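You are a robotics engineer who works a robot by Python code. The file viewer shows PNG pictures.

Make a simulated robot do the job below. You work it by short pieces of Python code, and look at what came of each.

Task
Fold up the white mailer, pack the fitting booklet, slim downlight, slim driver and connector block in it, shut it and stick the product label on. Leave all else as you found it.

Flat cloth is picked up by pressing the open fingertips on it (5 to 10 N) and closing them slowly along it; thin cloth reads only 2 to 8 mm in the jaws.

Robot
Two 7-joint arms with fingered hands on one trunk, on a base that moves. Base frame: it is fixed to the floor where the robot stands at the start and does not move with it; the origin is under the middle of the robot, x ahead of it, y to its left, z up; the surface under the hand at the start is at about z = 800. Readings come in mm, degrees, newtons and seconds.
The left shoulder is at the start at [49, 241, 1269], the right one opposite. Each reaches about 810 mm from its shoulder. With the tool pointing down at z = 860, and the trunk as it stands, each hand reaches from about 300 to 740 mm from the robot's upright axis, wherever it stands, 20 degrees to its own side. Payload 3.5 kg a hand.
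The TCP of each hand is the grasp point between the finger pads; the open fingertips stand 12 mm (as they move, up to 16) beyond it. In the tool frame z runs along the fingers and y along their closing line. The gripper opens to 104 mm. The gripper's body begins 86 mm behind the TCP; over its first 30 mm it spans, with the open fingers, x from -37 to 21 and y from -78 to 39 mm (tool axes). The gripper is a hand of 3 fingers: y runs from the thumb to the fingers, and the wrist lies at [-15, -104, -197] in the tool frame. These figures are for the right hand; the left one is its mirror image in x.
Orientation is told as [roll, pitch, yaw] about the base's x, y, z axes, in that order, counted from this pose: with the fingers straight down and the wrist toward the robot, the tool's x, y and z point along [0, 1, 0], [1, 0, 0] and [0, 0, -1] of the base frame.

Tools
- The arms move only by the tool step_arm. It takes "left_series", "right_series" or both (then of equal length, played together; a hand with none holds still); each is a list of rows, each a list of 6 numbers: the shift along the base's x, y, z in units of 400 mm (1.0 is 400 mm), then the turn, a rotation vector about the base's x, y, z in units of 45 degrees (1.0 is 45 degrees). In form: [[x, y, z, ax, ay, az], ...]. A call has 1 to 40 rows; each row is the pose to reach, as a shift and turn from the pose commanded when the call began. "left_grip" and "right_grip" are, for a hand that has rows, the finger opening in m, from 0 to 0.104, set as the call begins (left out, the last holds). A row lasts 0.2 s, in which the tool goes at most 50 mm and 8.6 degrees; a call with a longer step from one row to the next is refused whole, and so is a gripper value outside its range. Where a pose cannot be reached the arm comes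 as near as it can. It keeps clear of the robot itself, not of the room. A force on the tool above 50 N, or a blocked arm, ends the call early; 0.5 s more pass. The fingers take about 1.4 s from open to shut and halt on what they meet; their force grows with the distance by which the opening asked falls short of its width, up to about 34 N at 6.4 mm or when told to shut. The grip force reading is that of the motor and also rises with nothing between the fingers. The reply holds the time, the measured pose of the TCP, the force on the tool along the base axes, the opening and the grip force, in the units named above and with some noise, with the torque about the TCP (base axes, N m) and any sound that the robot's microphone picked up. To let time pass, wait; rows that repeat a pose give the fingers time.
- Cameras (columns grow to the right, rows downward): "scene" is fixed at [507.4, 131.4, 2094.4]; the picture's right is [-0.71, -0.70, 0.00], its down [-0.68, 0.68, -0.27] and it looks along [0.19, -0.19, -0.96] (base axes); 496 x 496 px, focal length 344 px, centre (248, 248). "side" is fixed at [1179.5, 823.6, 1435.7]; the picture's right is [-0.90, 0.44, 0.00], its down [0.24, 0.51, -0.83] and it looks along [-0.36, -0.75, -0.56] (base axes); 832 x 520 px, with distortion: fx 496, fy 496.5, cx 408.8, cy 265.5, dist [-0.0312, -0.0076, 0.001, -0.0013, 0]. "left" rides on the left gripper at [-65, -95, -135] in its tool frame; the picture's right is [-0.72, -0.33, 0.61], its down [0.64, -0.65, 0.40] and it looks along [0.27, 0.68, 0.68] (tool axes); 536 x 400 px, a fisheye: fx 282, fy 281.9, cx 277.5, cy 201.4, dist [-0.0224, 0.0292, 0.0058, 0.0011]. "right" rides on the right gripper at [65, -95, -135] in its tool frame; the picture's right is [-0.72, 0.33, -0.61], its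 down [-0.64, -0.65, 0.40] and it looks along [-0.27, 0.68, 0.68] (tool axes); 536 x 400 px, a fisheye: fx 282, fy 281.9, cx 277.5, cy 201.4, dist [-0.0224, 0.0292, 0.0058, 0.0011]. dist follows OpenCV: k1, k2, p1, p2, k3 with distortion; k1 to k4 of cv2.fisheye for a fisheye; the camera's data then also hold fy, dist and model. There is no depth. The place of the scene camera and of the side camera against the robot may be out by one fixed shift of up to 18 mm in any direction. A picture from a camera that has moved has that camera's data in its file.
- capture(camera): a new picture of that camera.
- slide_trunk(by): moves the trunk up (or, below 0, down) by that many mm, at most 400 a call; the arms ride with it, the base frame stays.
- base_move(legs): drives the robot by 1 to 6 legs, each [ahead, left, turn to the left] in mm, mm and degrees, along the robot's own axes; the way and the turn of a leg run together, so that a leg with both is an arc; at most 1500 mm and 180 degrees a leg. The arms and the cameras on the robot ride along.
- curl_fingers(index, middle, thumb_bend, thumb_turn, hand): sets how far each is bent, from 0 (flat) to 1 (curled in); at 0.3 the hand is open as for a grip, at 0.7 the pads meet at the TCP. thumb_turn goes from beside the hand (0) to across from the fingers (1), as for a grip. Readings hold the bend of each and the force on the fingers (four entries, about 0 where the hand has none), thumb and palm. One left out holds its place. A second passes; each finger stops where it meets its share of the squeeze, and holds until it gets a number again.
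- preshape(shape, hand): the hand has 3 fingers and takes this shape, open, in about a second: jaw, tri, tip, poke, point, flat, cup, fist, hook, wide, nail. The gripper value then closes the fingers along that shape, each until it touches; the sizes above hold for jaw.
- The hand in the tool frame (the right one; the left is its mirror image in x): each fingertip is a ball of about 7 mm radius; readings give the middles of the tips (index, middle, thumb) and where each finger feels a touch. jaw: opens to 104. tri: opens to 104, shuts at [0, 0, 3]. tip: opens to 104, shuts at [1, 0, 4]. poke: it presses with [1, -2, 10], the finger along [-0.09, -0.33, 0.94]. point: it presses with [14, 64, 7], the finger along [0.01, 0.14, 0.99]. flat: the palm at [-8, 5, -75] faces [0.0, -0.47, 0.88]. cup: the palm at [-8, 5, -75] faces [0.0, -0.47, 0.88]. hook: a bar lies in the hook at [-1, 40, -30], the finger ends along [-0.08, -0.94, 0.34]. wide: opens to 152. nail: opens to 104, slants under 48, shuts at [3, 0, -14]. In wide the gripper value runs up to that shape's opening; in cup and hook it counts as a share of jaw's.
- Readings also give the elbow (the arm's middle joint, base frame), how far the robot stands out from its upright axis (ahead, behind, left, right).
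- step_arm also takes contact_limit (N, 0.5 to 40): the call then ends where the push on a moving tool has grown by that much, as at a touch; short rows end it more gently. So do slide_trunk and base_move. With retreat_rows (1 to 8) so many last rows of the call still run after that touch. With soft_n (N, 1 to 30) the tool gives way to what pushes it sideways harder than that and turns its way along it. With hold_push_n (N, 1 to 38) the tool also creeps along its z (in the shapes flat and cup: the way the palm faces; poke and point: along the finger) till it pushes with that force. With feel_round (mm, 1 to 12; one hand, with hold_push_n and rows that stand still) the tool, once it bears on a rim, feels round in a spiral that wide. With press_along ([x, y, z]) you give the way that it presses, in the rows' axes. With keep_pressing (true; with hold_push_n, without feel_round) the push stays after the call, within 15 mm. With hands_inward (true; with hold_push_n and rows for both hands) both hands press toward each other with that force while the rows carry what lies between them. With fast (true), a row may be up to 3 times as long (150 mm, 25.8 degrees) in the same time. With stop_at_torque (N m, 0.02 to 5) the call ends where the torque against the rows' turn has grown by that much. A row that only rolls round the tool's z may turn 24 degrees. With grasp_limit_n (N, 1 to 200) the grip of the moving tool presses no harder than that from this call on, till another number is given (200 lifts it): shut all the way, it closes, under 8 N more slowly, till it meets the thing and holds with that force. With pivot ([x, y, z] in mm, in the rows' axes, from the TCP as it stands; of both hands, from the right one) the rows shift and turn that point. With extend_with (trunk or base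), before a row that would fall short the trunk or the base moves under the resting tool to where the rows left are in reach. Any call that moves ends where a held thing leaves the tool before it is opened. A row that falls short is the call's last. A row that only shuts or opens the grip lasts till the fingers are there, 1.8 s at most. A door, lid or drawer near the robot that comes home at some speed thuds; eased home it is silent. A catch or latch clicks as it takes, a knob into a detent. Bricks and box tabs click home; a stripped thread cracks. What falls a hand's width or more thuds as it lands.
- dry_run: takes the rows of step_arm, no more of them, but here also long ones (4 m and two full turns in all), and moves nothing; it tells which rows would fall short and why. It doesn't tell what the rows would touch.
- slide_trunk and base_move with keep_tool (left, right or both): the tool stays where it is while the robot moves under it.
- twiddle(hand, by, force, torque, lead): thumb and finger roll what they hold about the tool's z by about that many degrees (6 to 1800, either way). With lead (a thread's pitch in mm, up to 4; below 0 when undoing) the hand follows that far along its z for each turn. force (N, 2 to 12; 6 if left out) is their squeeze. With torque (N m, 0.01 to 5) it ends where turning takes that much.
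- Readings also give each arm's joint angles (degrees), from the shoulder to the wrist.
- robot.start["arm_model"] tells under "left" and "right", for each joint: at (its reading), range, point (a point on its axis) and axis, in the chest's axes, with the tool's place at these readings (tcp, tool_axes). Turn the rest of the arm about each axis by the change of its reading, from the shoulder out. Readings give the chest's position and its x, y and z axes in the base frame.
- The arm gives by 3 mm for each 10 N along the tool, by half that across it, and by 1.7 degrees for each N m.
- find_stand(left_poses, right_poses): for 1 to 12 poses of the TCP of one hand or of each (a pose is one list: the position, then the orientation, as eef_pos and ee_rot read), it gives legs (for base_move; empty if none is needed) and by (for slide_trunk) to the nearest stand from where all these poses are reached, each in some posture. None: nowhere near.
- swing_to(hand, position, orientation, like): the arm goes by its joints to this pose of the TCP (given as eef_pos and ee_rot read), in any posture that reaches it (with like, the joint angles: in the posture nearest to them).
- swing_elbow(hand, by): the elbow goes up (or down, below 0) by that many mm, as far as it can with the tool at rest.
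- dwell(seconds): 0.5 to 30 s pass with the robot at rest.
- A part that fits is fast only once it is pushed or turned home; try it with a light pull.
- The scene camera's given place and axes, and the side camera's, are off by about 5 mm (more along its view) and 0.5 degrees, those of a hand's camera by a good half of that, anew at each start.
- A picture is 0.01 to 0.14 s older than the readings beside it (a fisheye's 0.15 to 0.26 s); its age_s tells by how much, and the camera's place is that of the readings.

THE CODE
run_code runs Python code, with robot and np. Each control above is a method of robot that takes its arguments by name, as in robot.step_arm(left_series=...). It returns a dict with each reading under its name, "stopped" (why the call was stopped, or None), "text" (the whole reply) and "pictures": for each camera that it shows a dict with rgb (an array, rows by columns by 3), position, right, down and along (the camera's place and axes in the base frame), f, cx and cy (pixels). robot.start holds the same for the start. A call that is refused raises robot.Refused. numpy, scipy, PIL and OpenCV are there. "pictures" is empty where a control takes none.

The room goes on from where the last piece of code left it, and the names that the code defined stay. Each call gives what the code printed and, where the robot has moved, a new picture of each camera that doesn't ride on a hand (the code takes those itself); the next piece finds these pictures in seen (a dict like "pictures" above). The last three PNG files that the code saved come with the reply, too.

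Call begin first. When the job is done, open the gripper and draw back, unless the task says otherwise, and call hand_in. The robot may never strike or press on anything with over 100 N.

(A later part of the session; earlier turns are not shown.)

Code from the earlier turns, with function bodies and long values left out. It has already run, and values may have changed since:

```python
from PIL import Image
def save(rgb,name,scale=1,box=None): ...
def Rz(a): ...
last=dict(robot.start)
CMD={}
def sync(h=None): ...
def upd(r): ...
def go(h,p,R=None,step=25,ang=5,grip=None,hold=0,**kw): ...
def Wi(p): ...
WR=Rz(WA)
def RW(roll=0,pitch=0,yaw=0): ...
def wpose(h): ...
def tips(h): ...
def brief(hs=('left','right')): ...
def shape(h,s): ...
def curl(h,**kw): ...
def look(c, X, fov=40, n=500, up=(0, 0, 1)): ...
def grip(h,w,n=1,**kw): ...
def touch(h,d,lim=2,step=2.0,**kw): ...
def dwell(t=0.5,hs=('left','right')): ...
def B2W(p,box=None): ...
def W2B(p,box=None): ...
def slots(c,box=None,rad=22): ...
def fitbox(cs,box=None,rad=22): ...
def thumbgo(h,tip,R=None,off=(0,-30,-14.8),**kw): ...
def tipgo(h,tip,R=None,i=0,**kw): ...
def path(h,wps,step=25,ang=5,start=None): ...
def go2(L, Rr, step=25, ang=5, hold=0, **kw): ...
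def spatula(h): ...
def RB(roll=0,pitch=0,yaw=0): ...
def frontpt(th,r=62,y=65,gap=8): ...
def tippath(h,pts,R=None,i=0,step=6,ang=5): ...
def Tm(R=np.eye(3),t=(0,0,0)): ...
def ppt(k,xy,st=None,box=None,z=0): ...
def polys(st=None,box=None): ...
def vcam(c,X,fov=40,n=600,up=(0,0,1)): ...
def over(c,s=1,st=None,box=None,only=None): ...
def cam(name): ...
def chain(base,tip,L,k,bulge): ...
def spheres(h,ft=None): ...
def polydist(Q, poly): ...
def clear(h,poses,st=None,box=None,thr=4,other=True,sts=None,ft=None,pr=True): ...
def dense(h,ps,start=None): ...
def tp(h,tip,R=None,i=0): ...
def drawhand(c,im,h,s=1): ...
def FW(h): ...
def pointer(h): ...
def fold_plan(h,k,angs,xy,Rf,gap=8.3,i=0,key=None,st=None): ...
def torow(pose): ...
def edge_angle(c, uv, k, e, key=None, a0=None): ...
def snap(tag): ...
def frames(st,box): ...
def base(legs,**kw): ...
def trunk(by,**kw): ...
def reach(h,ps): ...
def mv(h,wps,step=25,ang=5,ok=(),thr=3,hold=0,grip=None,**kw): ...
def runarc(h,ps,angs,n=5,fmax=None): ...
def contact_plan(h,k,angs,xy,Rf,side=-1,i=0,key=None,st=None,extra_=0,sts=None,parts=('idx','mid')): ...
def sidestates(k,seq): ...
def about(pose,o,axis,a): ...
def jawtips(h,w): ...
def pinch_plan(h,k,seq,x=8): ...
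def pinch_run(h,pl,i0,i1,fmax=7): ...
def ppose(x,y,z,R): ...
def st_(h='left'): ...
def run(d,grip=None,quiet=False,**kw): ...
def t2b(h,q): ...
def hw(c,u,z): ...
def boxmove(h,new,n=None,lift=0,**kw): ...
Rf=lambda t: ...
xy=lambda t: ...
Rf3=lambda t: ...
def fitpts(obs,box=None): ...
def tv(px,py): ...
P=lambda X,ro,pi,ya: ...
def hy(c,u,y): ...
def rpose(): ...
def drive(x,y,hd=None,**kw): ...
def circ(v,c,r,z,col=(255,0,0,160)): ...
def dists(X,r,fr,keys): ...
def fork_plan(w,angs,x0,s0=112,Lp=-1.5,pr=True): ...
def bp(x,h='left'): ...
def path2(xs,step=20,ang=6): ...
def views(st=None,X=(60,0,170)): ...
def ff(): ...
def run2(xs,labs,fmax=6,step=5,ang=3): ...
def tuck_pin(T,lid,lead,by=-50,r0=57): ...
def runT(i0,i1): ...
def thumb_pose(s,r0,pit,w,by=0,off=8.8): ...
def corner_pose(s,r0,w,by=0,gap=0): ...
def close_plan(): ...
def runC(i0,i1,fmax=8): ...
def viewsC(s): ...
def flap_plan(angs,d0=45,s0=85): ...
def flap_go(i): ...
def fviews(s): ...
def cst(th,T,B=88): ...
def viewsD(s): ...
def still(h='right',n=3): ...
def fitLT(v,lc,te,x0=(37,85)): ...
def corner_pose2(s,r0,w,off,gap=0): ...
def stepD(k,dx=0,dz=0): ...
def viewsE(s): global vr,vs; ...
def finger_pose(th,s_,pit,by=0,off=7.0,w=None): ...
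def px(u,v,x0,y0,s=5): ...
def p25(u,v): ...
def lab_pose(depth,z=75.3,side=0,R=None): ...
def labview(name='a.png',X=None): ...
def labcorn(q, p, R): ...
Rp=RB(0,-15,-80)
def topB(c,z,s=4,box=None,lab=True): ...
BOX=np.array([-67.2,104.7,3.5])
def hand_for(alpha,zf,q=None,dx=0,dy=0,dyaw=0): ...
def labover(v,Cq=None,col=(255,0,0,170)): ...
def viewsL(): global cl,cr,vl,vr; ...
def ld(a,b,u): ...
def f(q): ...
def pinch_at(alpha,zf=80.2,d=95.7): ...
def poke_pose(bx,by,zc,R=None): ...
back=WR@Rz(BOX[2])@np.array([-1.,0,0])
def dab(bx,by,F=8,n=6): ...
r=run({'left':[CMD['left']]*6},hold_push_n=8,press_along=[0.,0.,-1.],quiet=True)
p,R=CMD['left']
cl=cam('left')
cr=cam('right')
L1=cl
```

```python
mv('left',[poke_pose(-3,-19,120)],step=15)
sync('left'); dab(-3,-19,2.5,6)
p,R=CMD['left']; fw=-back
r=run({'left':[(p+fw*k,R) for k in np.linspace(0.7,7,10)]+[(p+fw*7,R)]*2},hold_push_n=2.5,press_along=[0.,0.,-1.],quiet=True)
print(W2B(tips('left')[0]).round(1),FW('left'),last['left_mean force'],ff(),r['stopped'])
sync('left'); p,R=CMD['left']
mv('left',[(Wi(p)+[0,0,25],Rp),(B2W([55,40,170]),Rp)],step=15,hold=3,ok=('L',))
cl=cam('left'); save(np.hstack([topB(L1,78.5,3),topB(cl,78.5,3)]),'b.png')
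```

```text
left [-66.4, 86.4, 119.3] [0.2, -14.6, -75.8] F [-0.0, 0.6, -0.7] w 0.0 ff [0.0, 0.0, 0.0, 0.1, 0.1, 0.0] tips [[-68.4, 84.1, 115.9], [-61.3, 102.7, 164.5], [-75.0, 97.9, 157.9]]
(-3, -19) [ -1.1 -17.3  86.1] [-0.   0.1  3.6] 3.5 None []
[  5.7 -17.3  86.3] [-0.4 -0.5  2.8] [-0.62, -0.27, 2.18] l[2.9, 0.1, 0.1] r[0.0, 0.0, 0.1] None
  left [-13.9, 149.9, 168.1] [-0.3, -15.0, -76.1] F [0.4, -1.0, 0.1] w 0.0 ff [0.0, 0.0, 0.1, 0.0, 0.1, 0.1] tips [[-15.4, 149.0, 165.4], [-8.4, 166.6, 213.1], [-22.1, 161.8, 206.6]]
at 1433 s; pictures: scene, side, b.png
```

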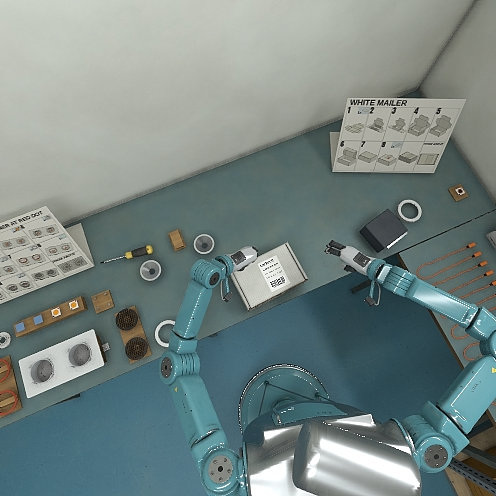

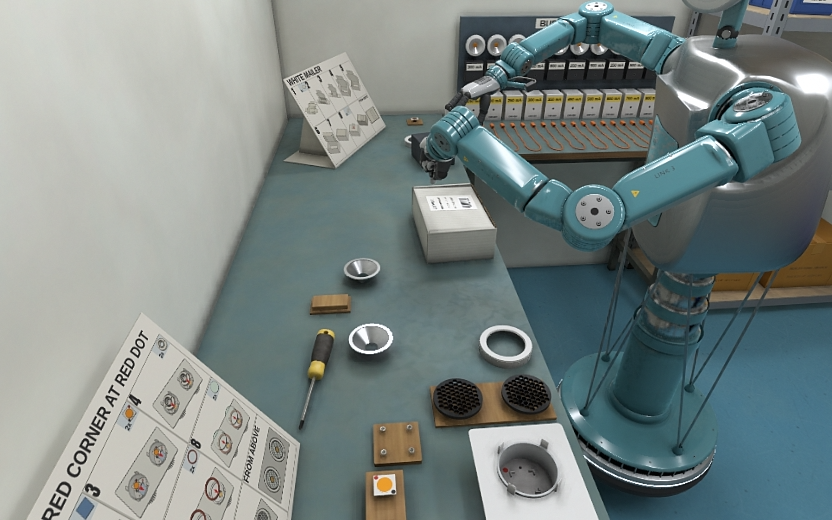

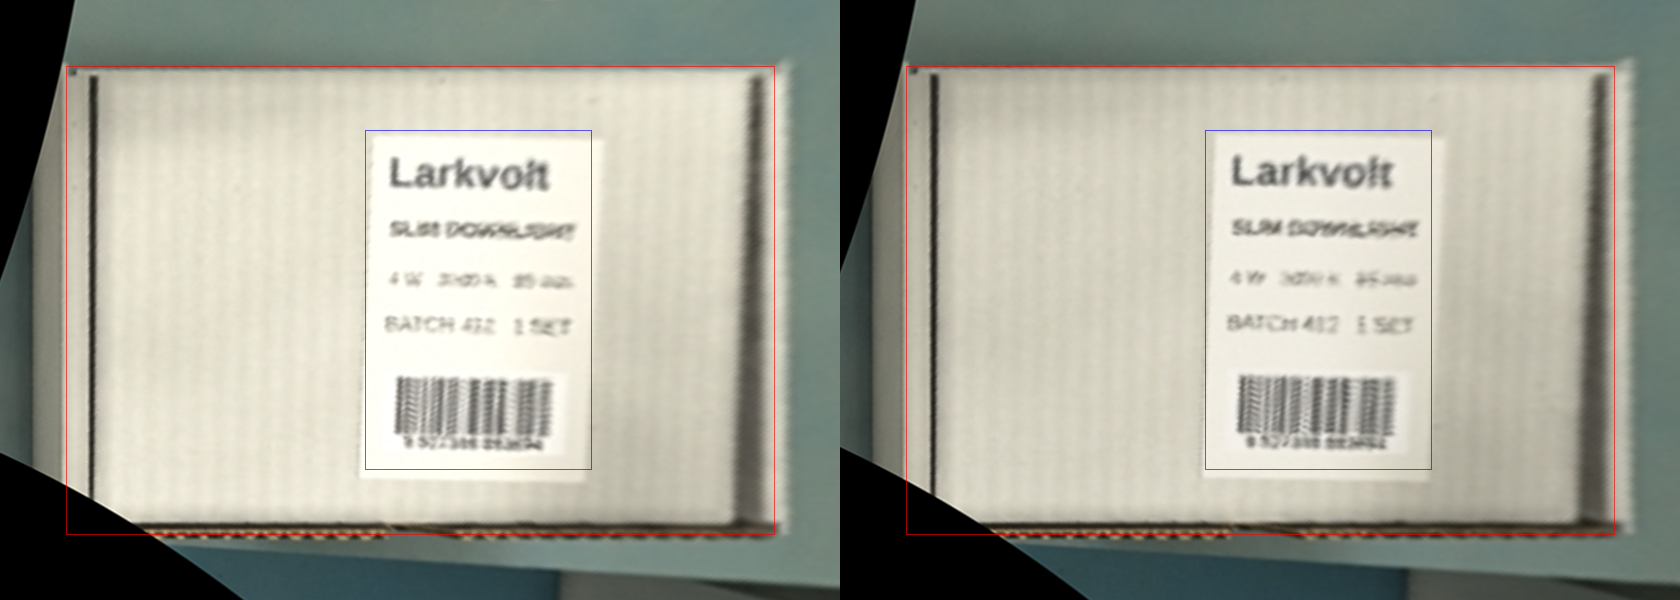

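```python
mv('left',[poke_pose(-67,-25,120)],step=15)
sync('left'); dab(-67.5,-25,3,6)
p,R=CMD['left']
for k in range(4):
    p,R=CMD['left']
    r=run({'left':[(p+fw*j,R) for j in np.linspace(0.6,3,5)]+[(p+fw*3,R)]*1},hold_push_n=3,press_along=[0.,0.,-1.],quiet=True)
    print(W2B(tips('left')[0]).round(1),FW('left'),ff(),r['stopped'])
    if W2B(tips('left')[0])[0]>-56.5: break
sync('left'); p,R=CMD['left']
mv('left',[(Wi(p)+[0,0,25],Rp),(B2W([55,40,170]),Rp)],step=15,hold=3,ok=('L',))
cl=cam('left'); save(np.hstack([topB(L1,78.5,3),topB(cl,78.5,3)]),'b.png')
```

```text
left [-128.5, 76.9, 122.7] [-0.3, -15.0, -76.1] F [0.5, -0.2, -0.8] w 0.0 ff [0.0, 0.1, 0.1, 0.0, 0.0, 0.0] tips [[-129.9, 76.0, 120.0], [-123.0, 93.6, 167.7], [-136.7, 88.8, 161.2]]
(-67.5, -25) [-66.4 -24.9  83.8] [-0.8  0.6  1.2] 1.3 None []
[-63.4 -24.4  83.3] [-1.3 -0.4  3.2] l[3.2, 0.0, 0.0] r[0.0, 0.0, 0.0] None
[-62.8 -19.1  83.3] [-0.2 -0.9  1.7] l[2.3, 0.0, 0.0] r[0.1, 0.0, 0.0] None
[-58.8 -18.4  83.2] [-0.7 -0.6  3. ] l[2.8, 0.0, 0.1] r[0.0, 0.0, 0.0] None
[-58.7 -17.   84.6] [-1.2 -0.9  2.9] l[3.1, 0.0, 0.1] r[0.0, 0.0, 0.0] None
  left [-11.1, 148.0, 167.0] [0.3, -15.0, -76.0] F [-0.4, 0.4, 0.9] w 0.0 ff [0.0, 0.0, 0.0, 0.0, 0.1, 0.1] tips [[-14.0, 146.7, 164.1], [-6.1, 164.6, 212.1], [-19.7, 159.8, 205.5]]
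at 1448 s; pictures: scene, side, b.png
```

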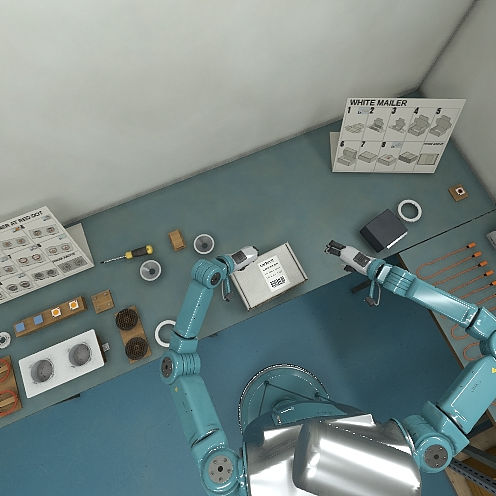

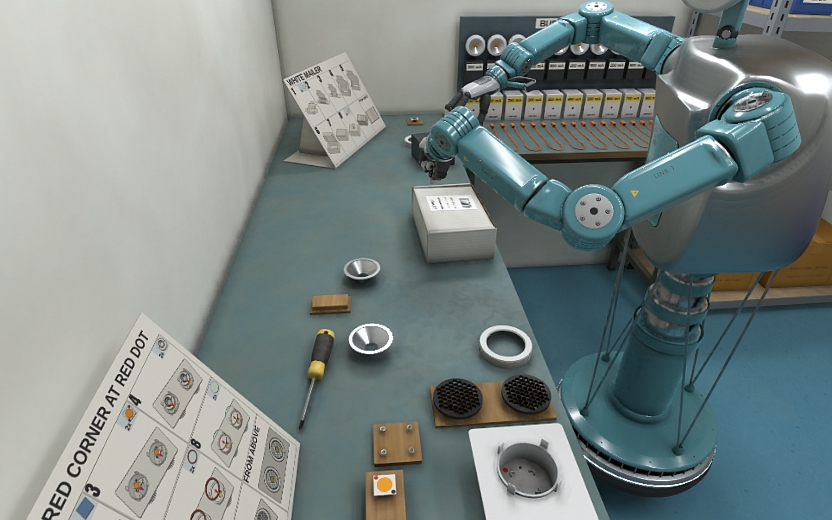

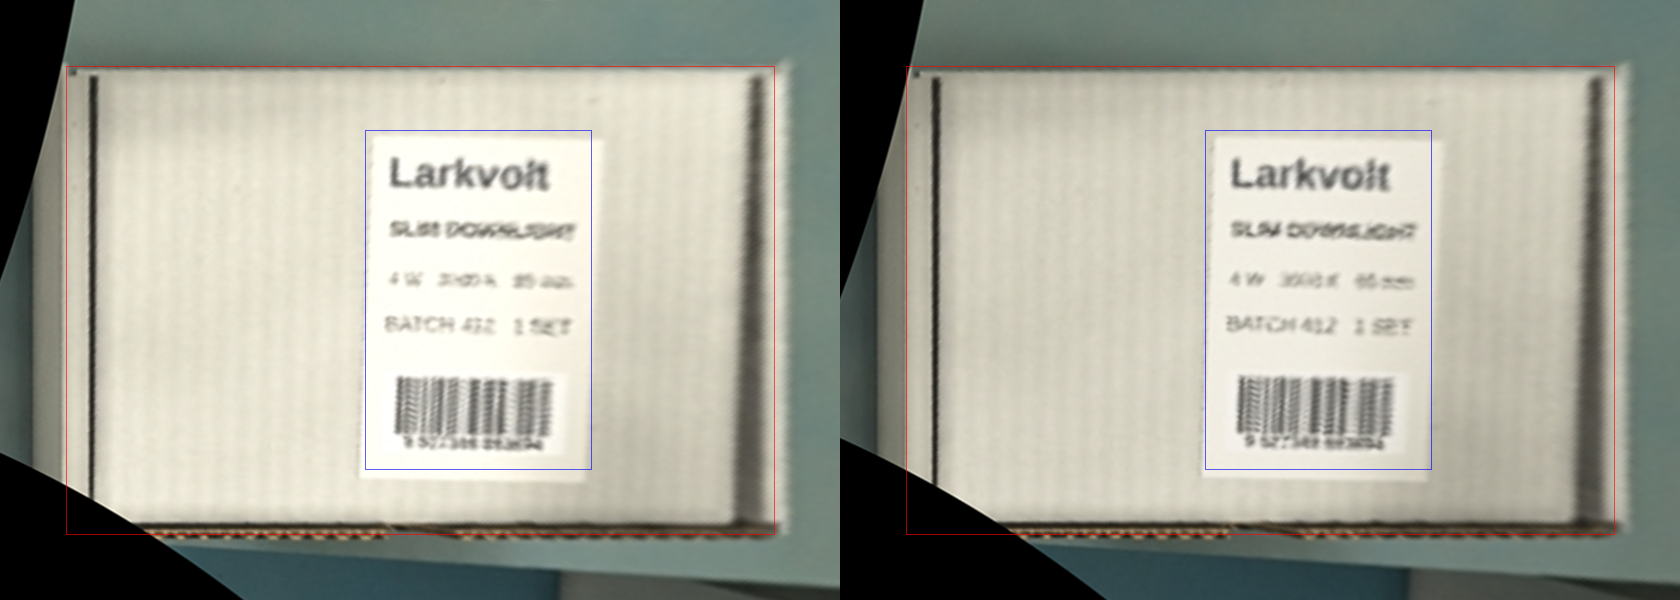

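```python
mv('left',[poke_pose(46,9,120)],step=15)
sync('left'); dab(46,9,6,6)
cur=np.array([46.,9.]); left_=WR@Rz(BOX[2])@np.array([0,1.,0])
for tgt in ([-52,10],[-52,-5],[46,-6],[46,-20],[-52,-19],[-52,-33],[46,-34],[46,-49],[-52,-48]):
    sync('left'); p,R=CMD['left']; c=W2B(tips('left')[0]); d=np.array(tgt)-c[:2]; n=int(np.ceil(np.linalg.norm(d)/6))
    D=fw*d[0]+left_*d[1]+np.array([0,0,d[0]*0.03])
    r=run({'left':[(p+D*k/n,Rp) for k in range(1,n+1)]+[(p+D,Rp)]},hold_push_n=6,press_along=[0.,0.,-1.],quiet=True)
    print(tgt,W2B(tips('left')[0]).round(1),FW('left'),ff(),r['stopped'])
    if r['stopped']: break
sync('left'); p,R=CMD['left']
mv('left',[(Wi(p)+[0,0,25],Rp),(B2W([55,40,170]),Rp)],step=15,hold=3,ok=('L',))
cl=cam('left'); save(np.hstack([topB(L1,78.5,3),topB(cl,78.5,3)]),'b.png')
```

```text
left [-17.5, 117.1, 122.4] [0.3, -15.0, -76.0] F [-0.3, -0.1, -1.0] w 0.0 ff [0.0, 0.1, 0.0, 0.0, 0.0, 0.0] tips [[-20.3, 115.8, 119.5], [-12.5, 133.7, 167.5], [-26.1, 128.9, 160.9]]
(46, 9) [49.2 11.1 87.2] [0.8 2.  7.1] 6.9 None []
[-52, 10] [-51.9   9.6  84.2] [1.  2.2 6.9] l[6.5, 0.1, 0.1] r[0.0, 0.0, 0.0] None
[-52, -5] [-53.8  -5.   85. ] [-1.2  2.8  5.6] l[5.9, 0.0, 0.0] r[0.0, 0.1, 0.1] None
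[46, -6] [46.1 -7.3 87.1] [-3.   1.5  7.5] l[7.1, 0.0, 0.1] r[0.0, 0.0, 0.1] None
[46, -20] [ 46.8 -22.6  88.1] [ 1.8 -0.2  6. ] l[5.9, 0.0, 0.0] r[0.0, 0.0, 0.0] None
[-52, -19] [-55.4  -8.5  84.2] [ 1.7 -0.1  5.8] l[5.1, 0.1, 0.0] r[0.1, 0.0, 0.0] None
[-52, -33] [-53.6 -29.6  84.2] [-1.   1.5  6.4] l[6.3, 0.1, 0.0] r[0.1, 0.1, 0.0] None
[46, -34] [ 46.3 -34.4  88.5] [-2.4  0.3  6. ] l[6.5, 0.0, 0.0] r[0.0, 0.0, 0.1] None
[46, -49] [ 47.6 -48.9  88.9] [-0.5  2.3  7.4] l[6.8, 0.1, 0.0] r[0.0, 0.0, 0.1] None
[-52, -48] [-49.3 -51.2  85.6] [2.6 1.  5.8] l[6.2, 0.0, 0.1] r[0.0, 0.0, 0.0] None
  left [-16.0, 148.7, 165.3] [-0.1, -14.7, -76.0] F [1.1, -0.3, -0.3] w 0.0 ff [0.1, 0.0, 0.0, 0.0, 0.0, 0.0] tips [[-18.4, 148.2, 162.0], [-10.7, 165.2, 210.4], [-24.3, 160.4, 203.9]]
at 1481 s; pictures: scene, side, b.png
```

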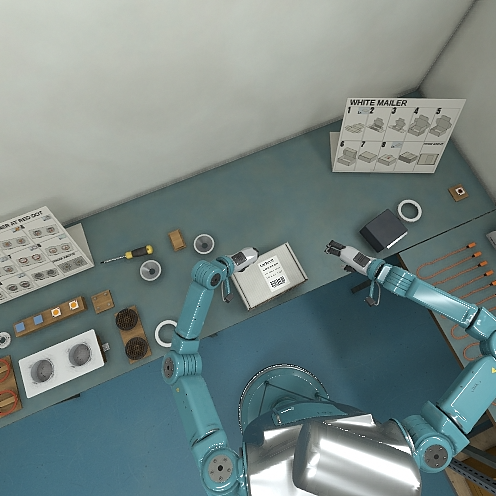

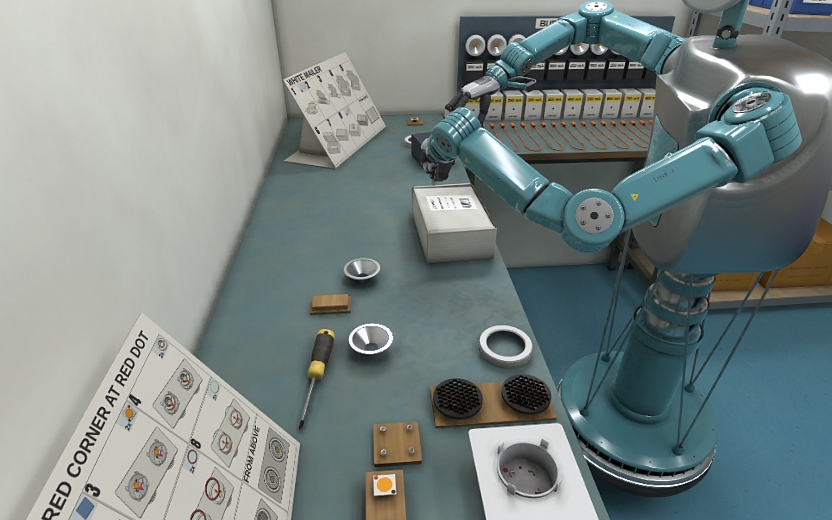

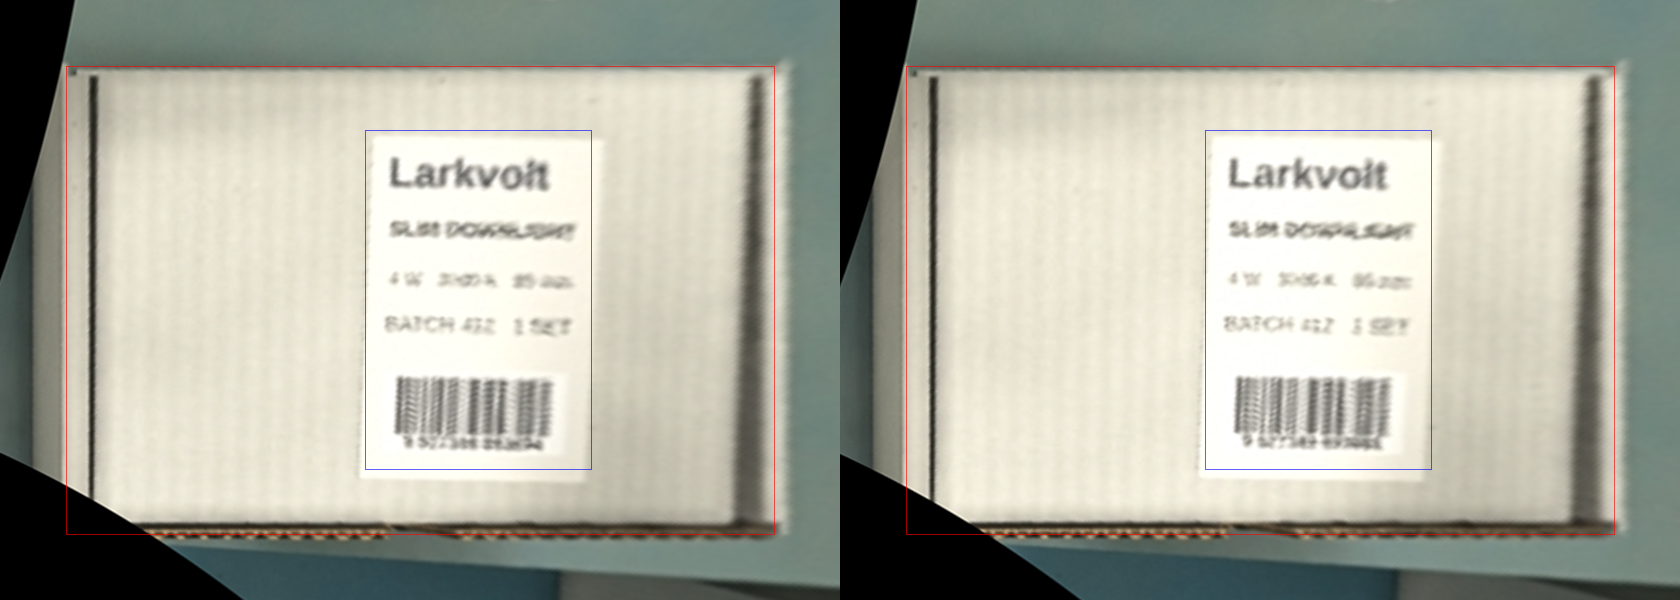

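```python
mv('left',[(B2W([20,170,230]),RB(0,-15,-60)),([-90,380,270],RW(0,-15,-40))],step=25)
shape('left','jaw'); sync('left'); grip('left',100,3); grip('right',100,3)
drive(-720,150,-15); brief()
r=robot.dwell(seconds=5); upd(r)
cs=cam('side'); cc=cam('scene'); S=robot.start['pictures']
up=lambda a,s:np.array(Image.fromarray(np.asarray(a).astype(np.uint8)).resize((int(a.shape[1]*s),int(a.shape[0]*s)),Image.LANCZOS))
save(np.hstack([up(S['scene']['rgb'],1.8),up(cc['rgb'],1.8)]),'a.png')
save(np.vstack([up(S['side']['rgb'],1.4),up(cs['rgb'],1.4)]),'b.png')
save(np.hstack([vcam(cs,B2W([0,0,50]),18,800)['rgb'],vcam(cc,B2W([0,0,60]),18,800,(1,0,0))['rgb']]),'c.png')
```

```text
left [-91.4, 381.8, 263.5] [-0.1, -14.5, -40.5] F [-0.2, -0.4, 0.0] w 0.0 ff [0.0, 0.0, 0.0, 0.0, 0.0, 0.1] tips [[-93.0, 380.0, 260.2], [-96.5, 398.1, 308.7], [-104.8, 386.3, 302.1]]
base [-720.3  149.6    0. ] -15.100000000000001
  left [-172.0, 306.7, 265.0] [0.0, -14.5, -40.3] F [-0.2, -0.7, 0.0] w 96.0 ff [0.0, 0.0, 0.0, 0.0, 0.0, 0.0] tips [[-135.2, 268.8, 273.1], [-121.9, 278.7, 275.5], [-214.4, 342.9, 248.8]]
  right [-204.1, -175.4, 200.8] [0.3, -20.3, 23.6] F [-0.0, 0.1, -0.3] w 95.7 ff [0.1, 0.1, 0.1, 0.1, 0.0, 0.0] tips [[-155.3, -147.6, 217.8], [-149.1, -162.9, 217.0], [-253.5, -197.1, 178.0]]
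at 1498 s; pictures: scene, side, a.png, b.png, c.png
```

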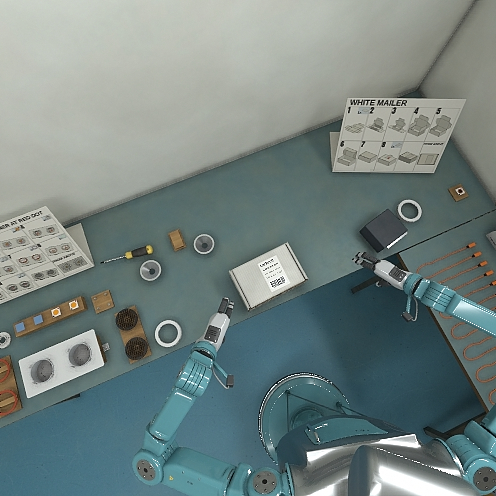

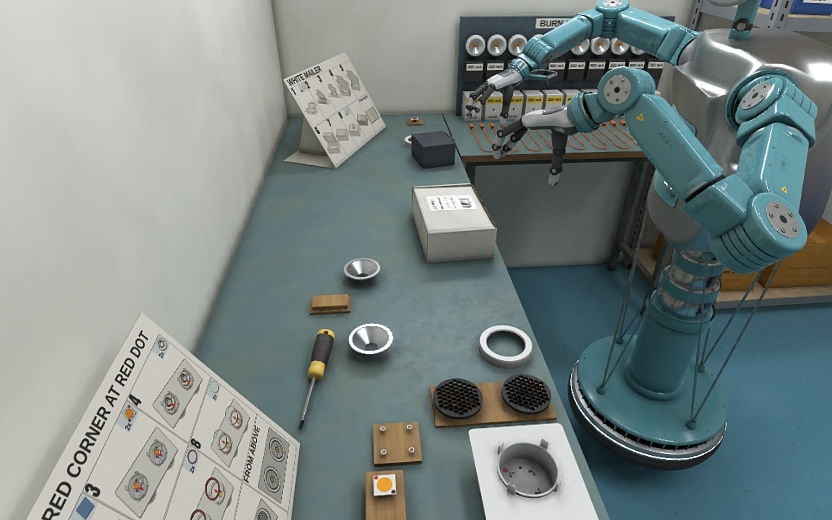

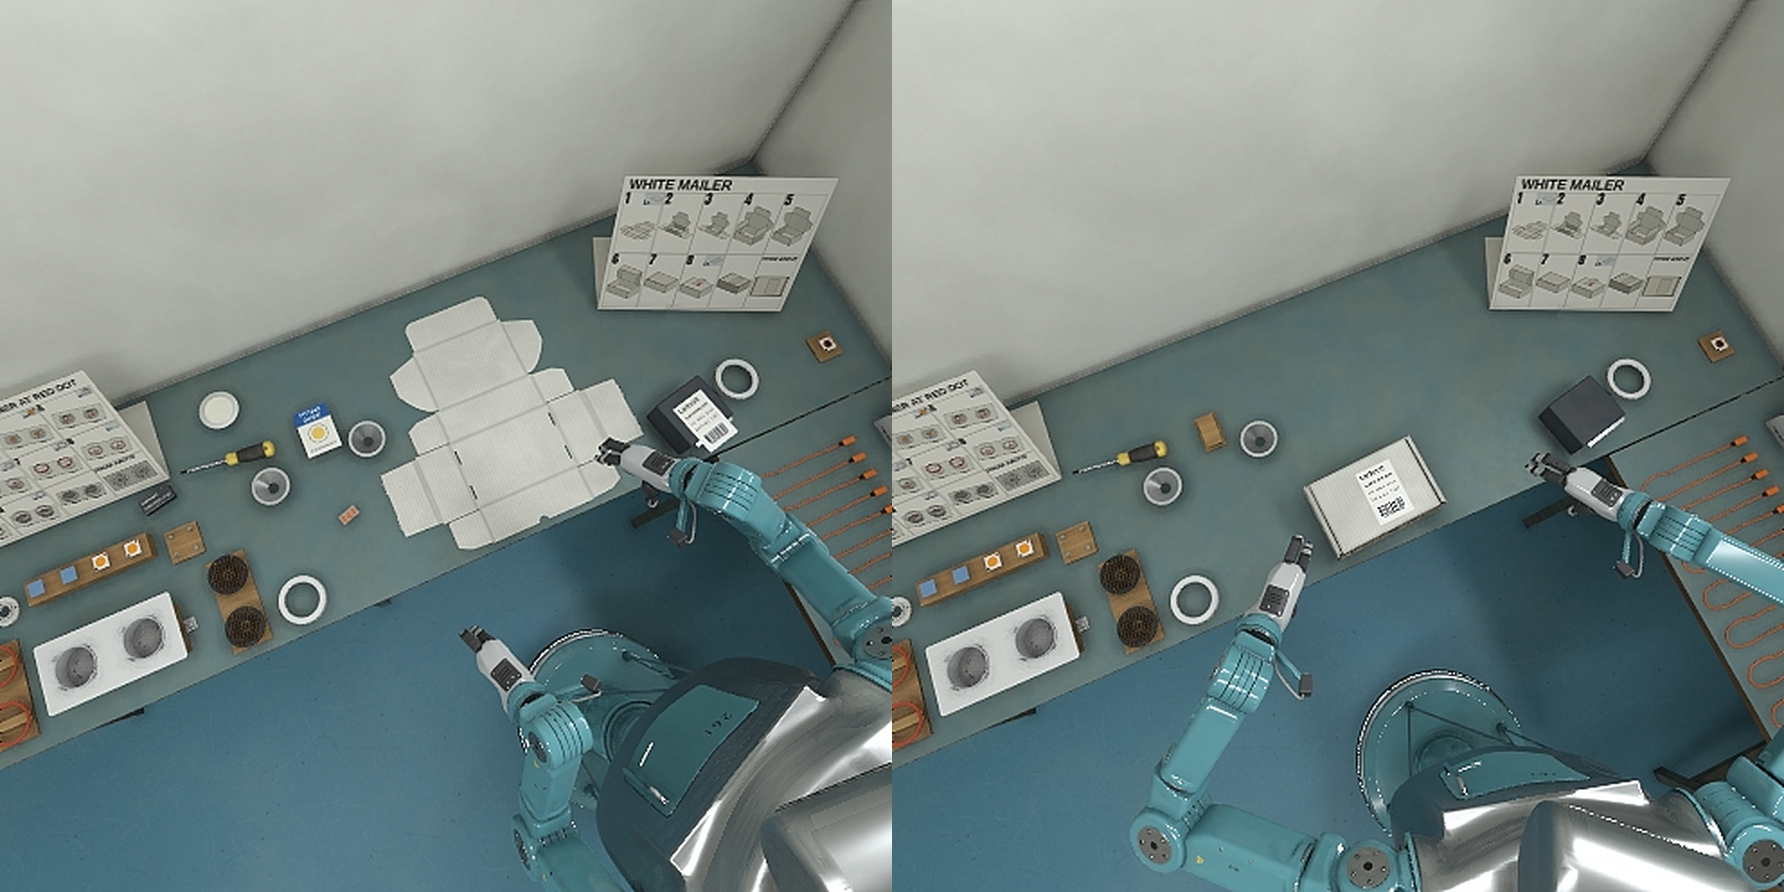

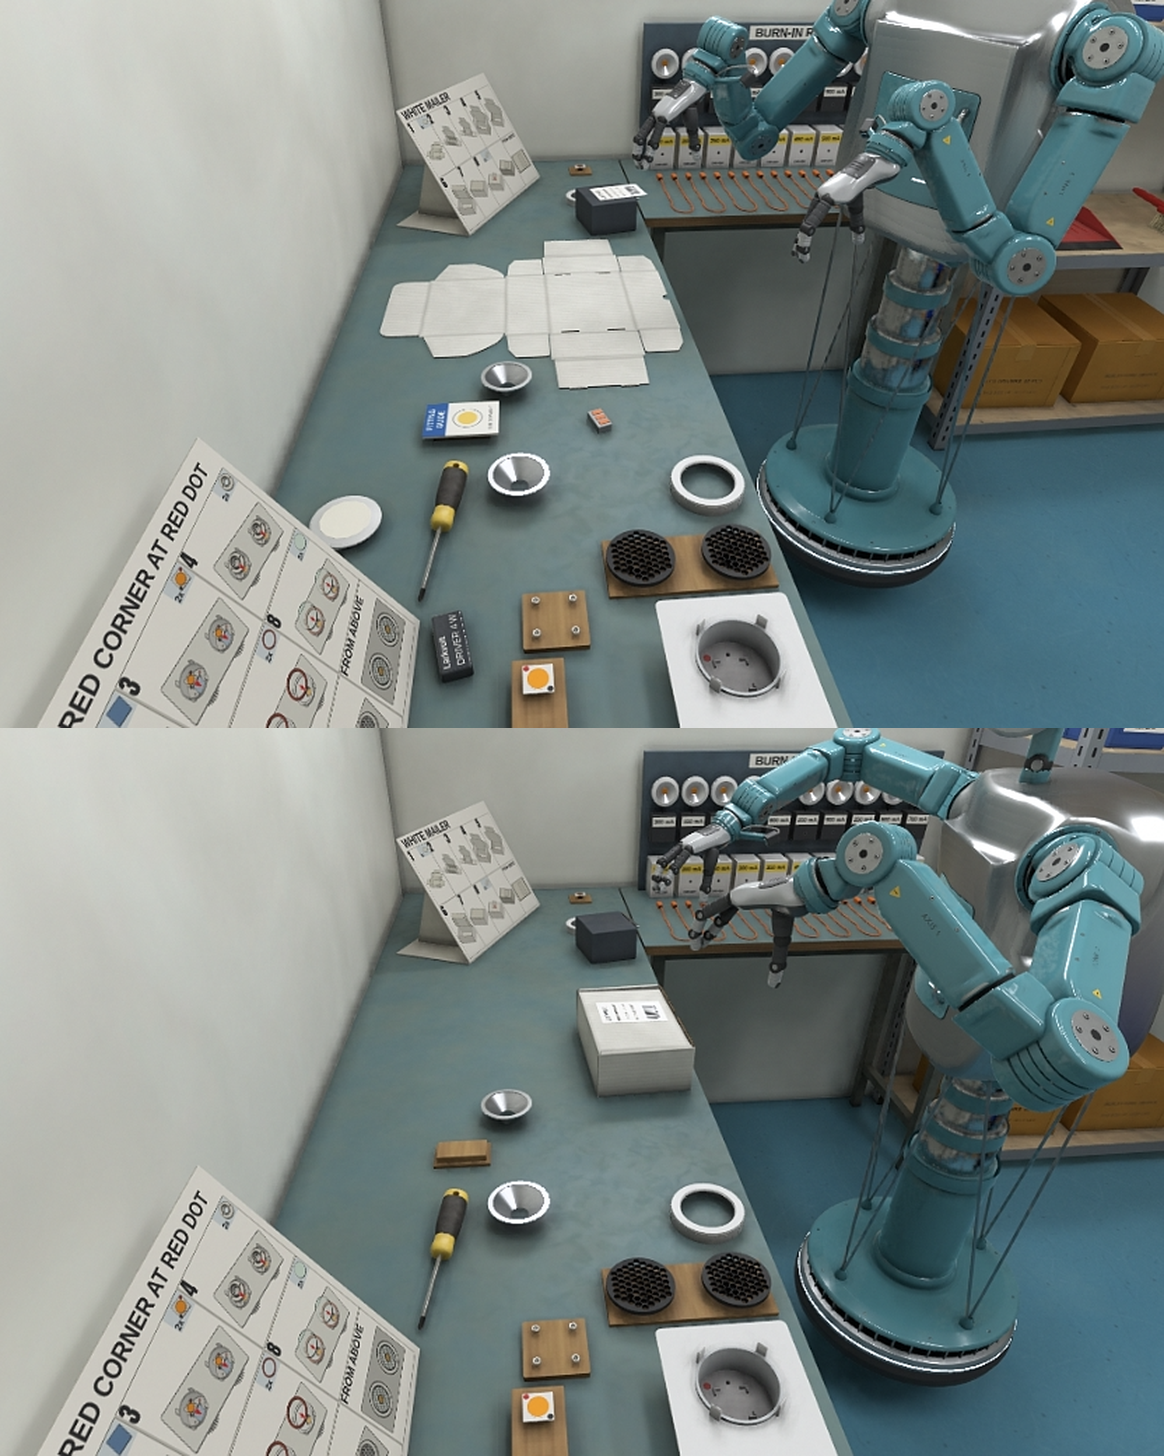

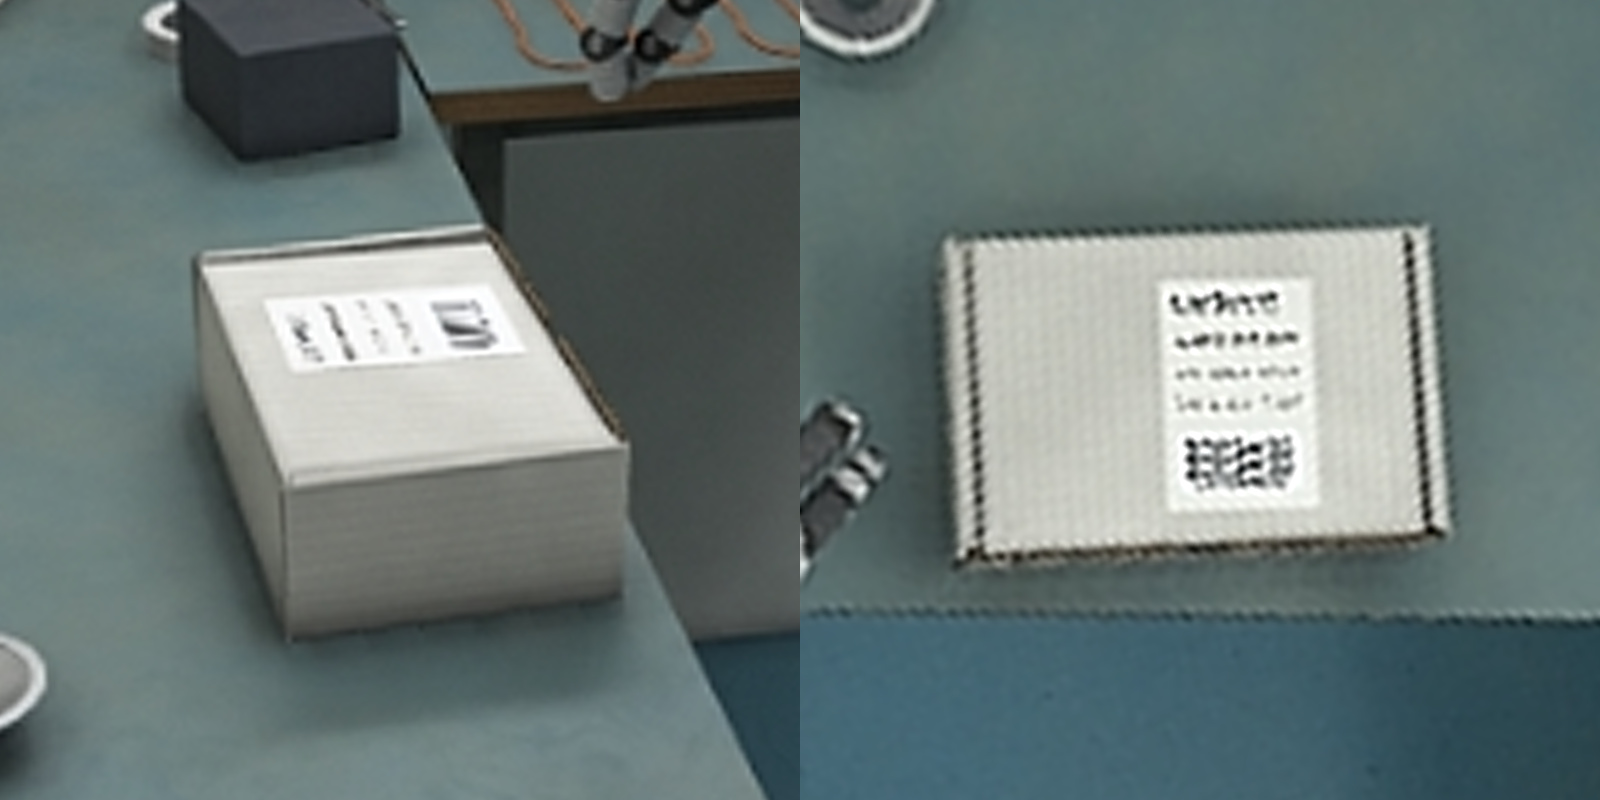

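Request:
hand_in()

```text
Handed in.
```

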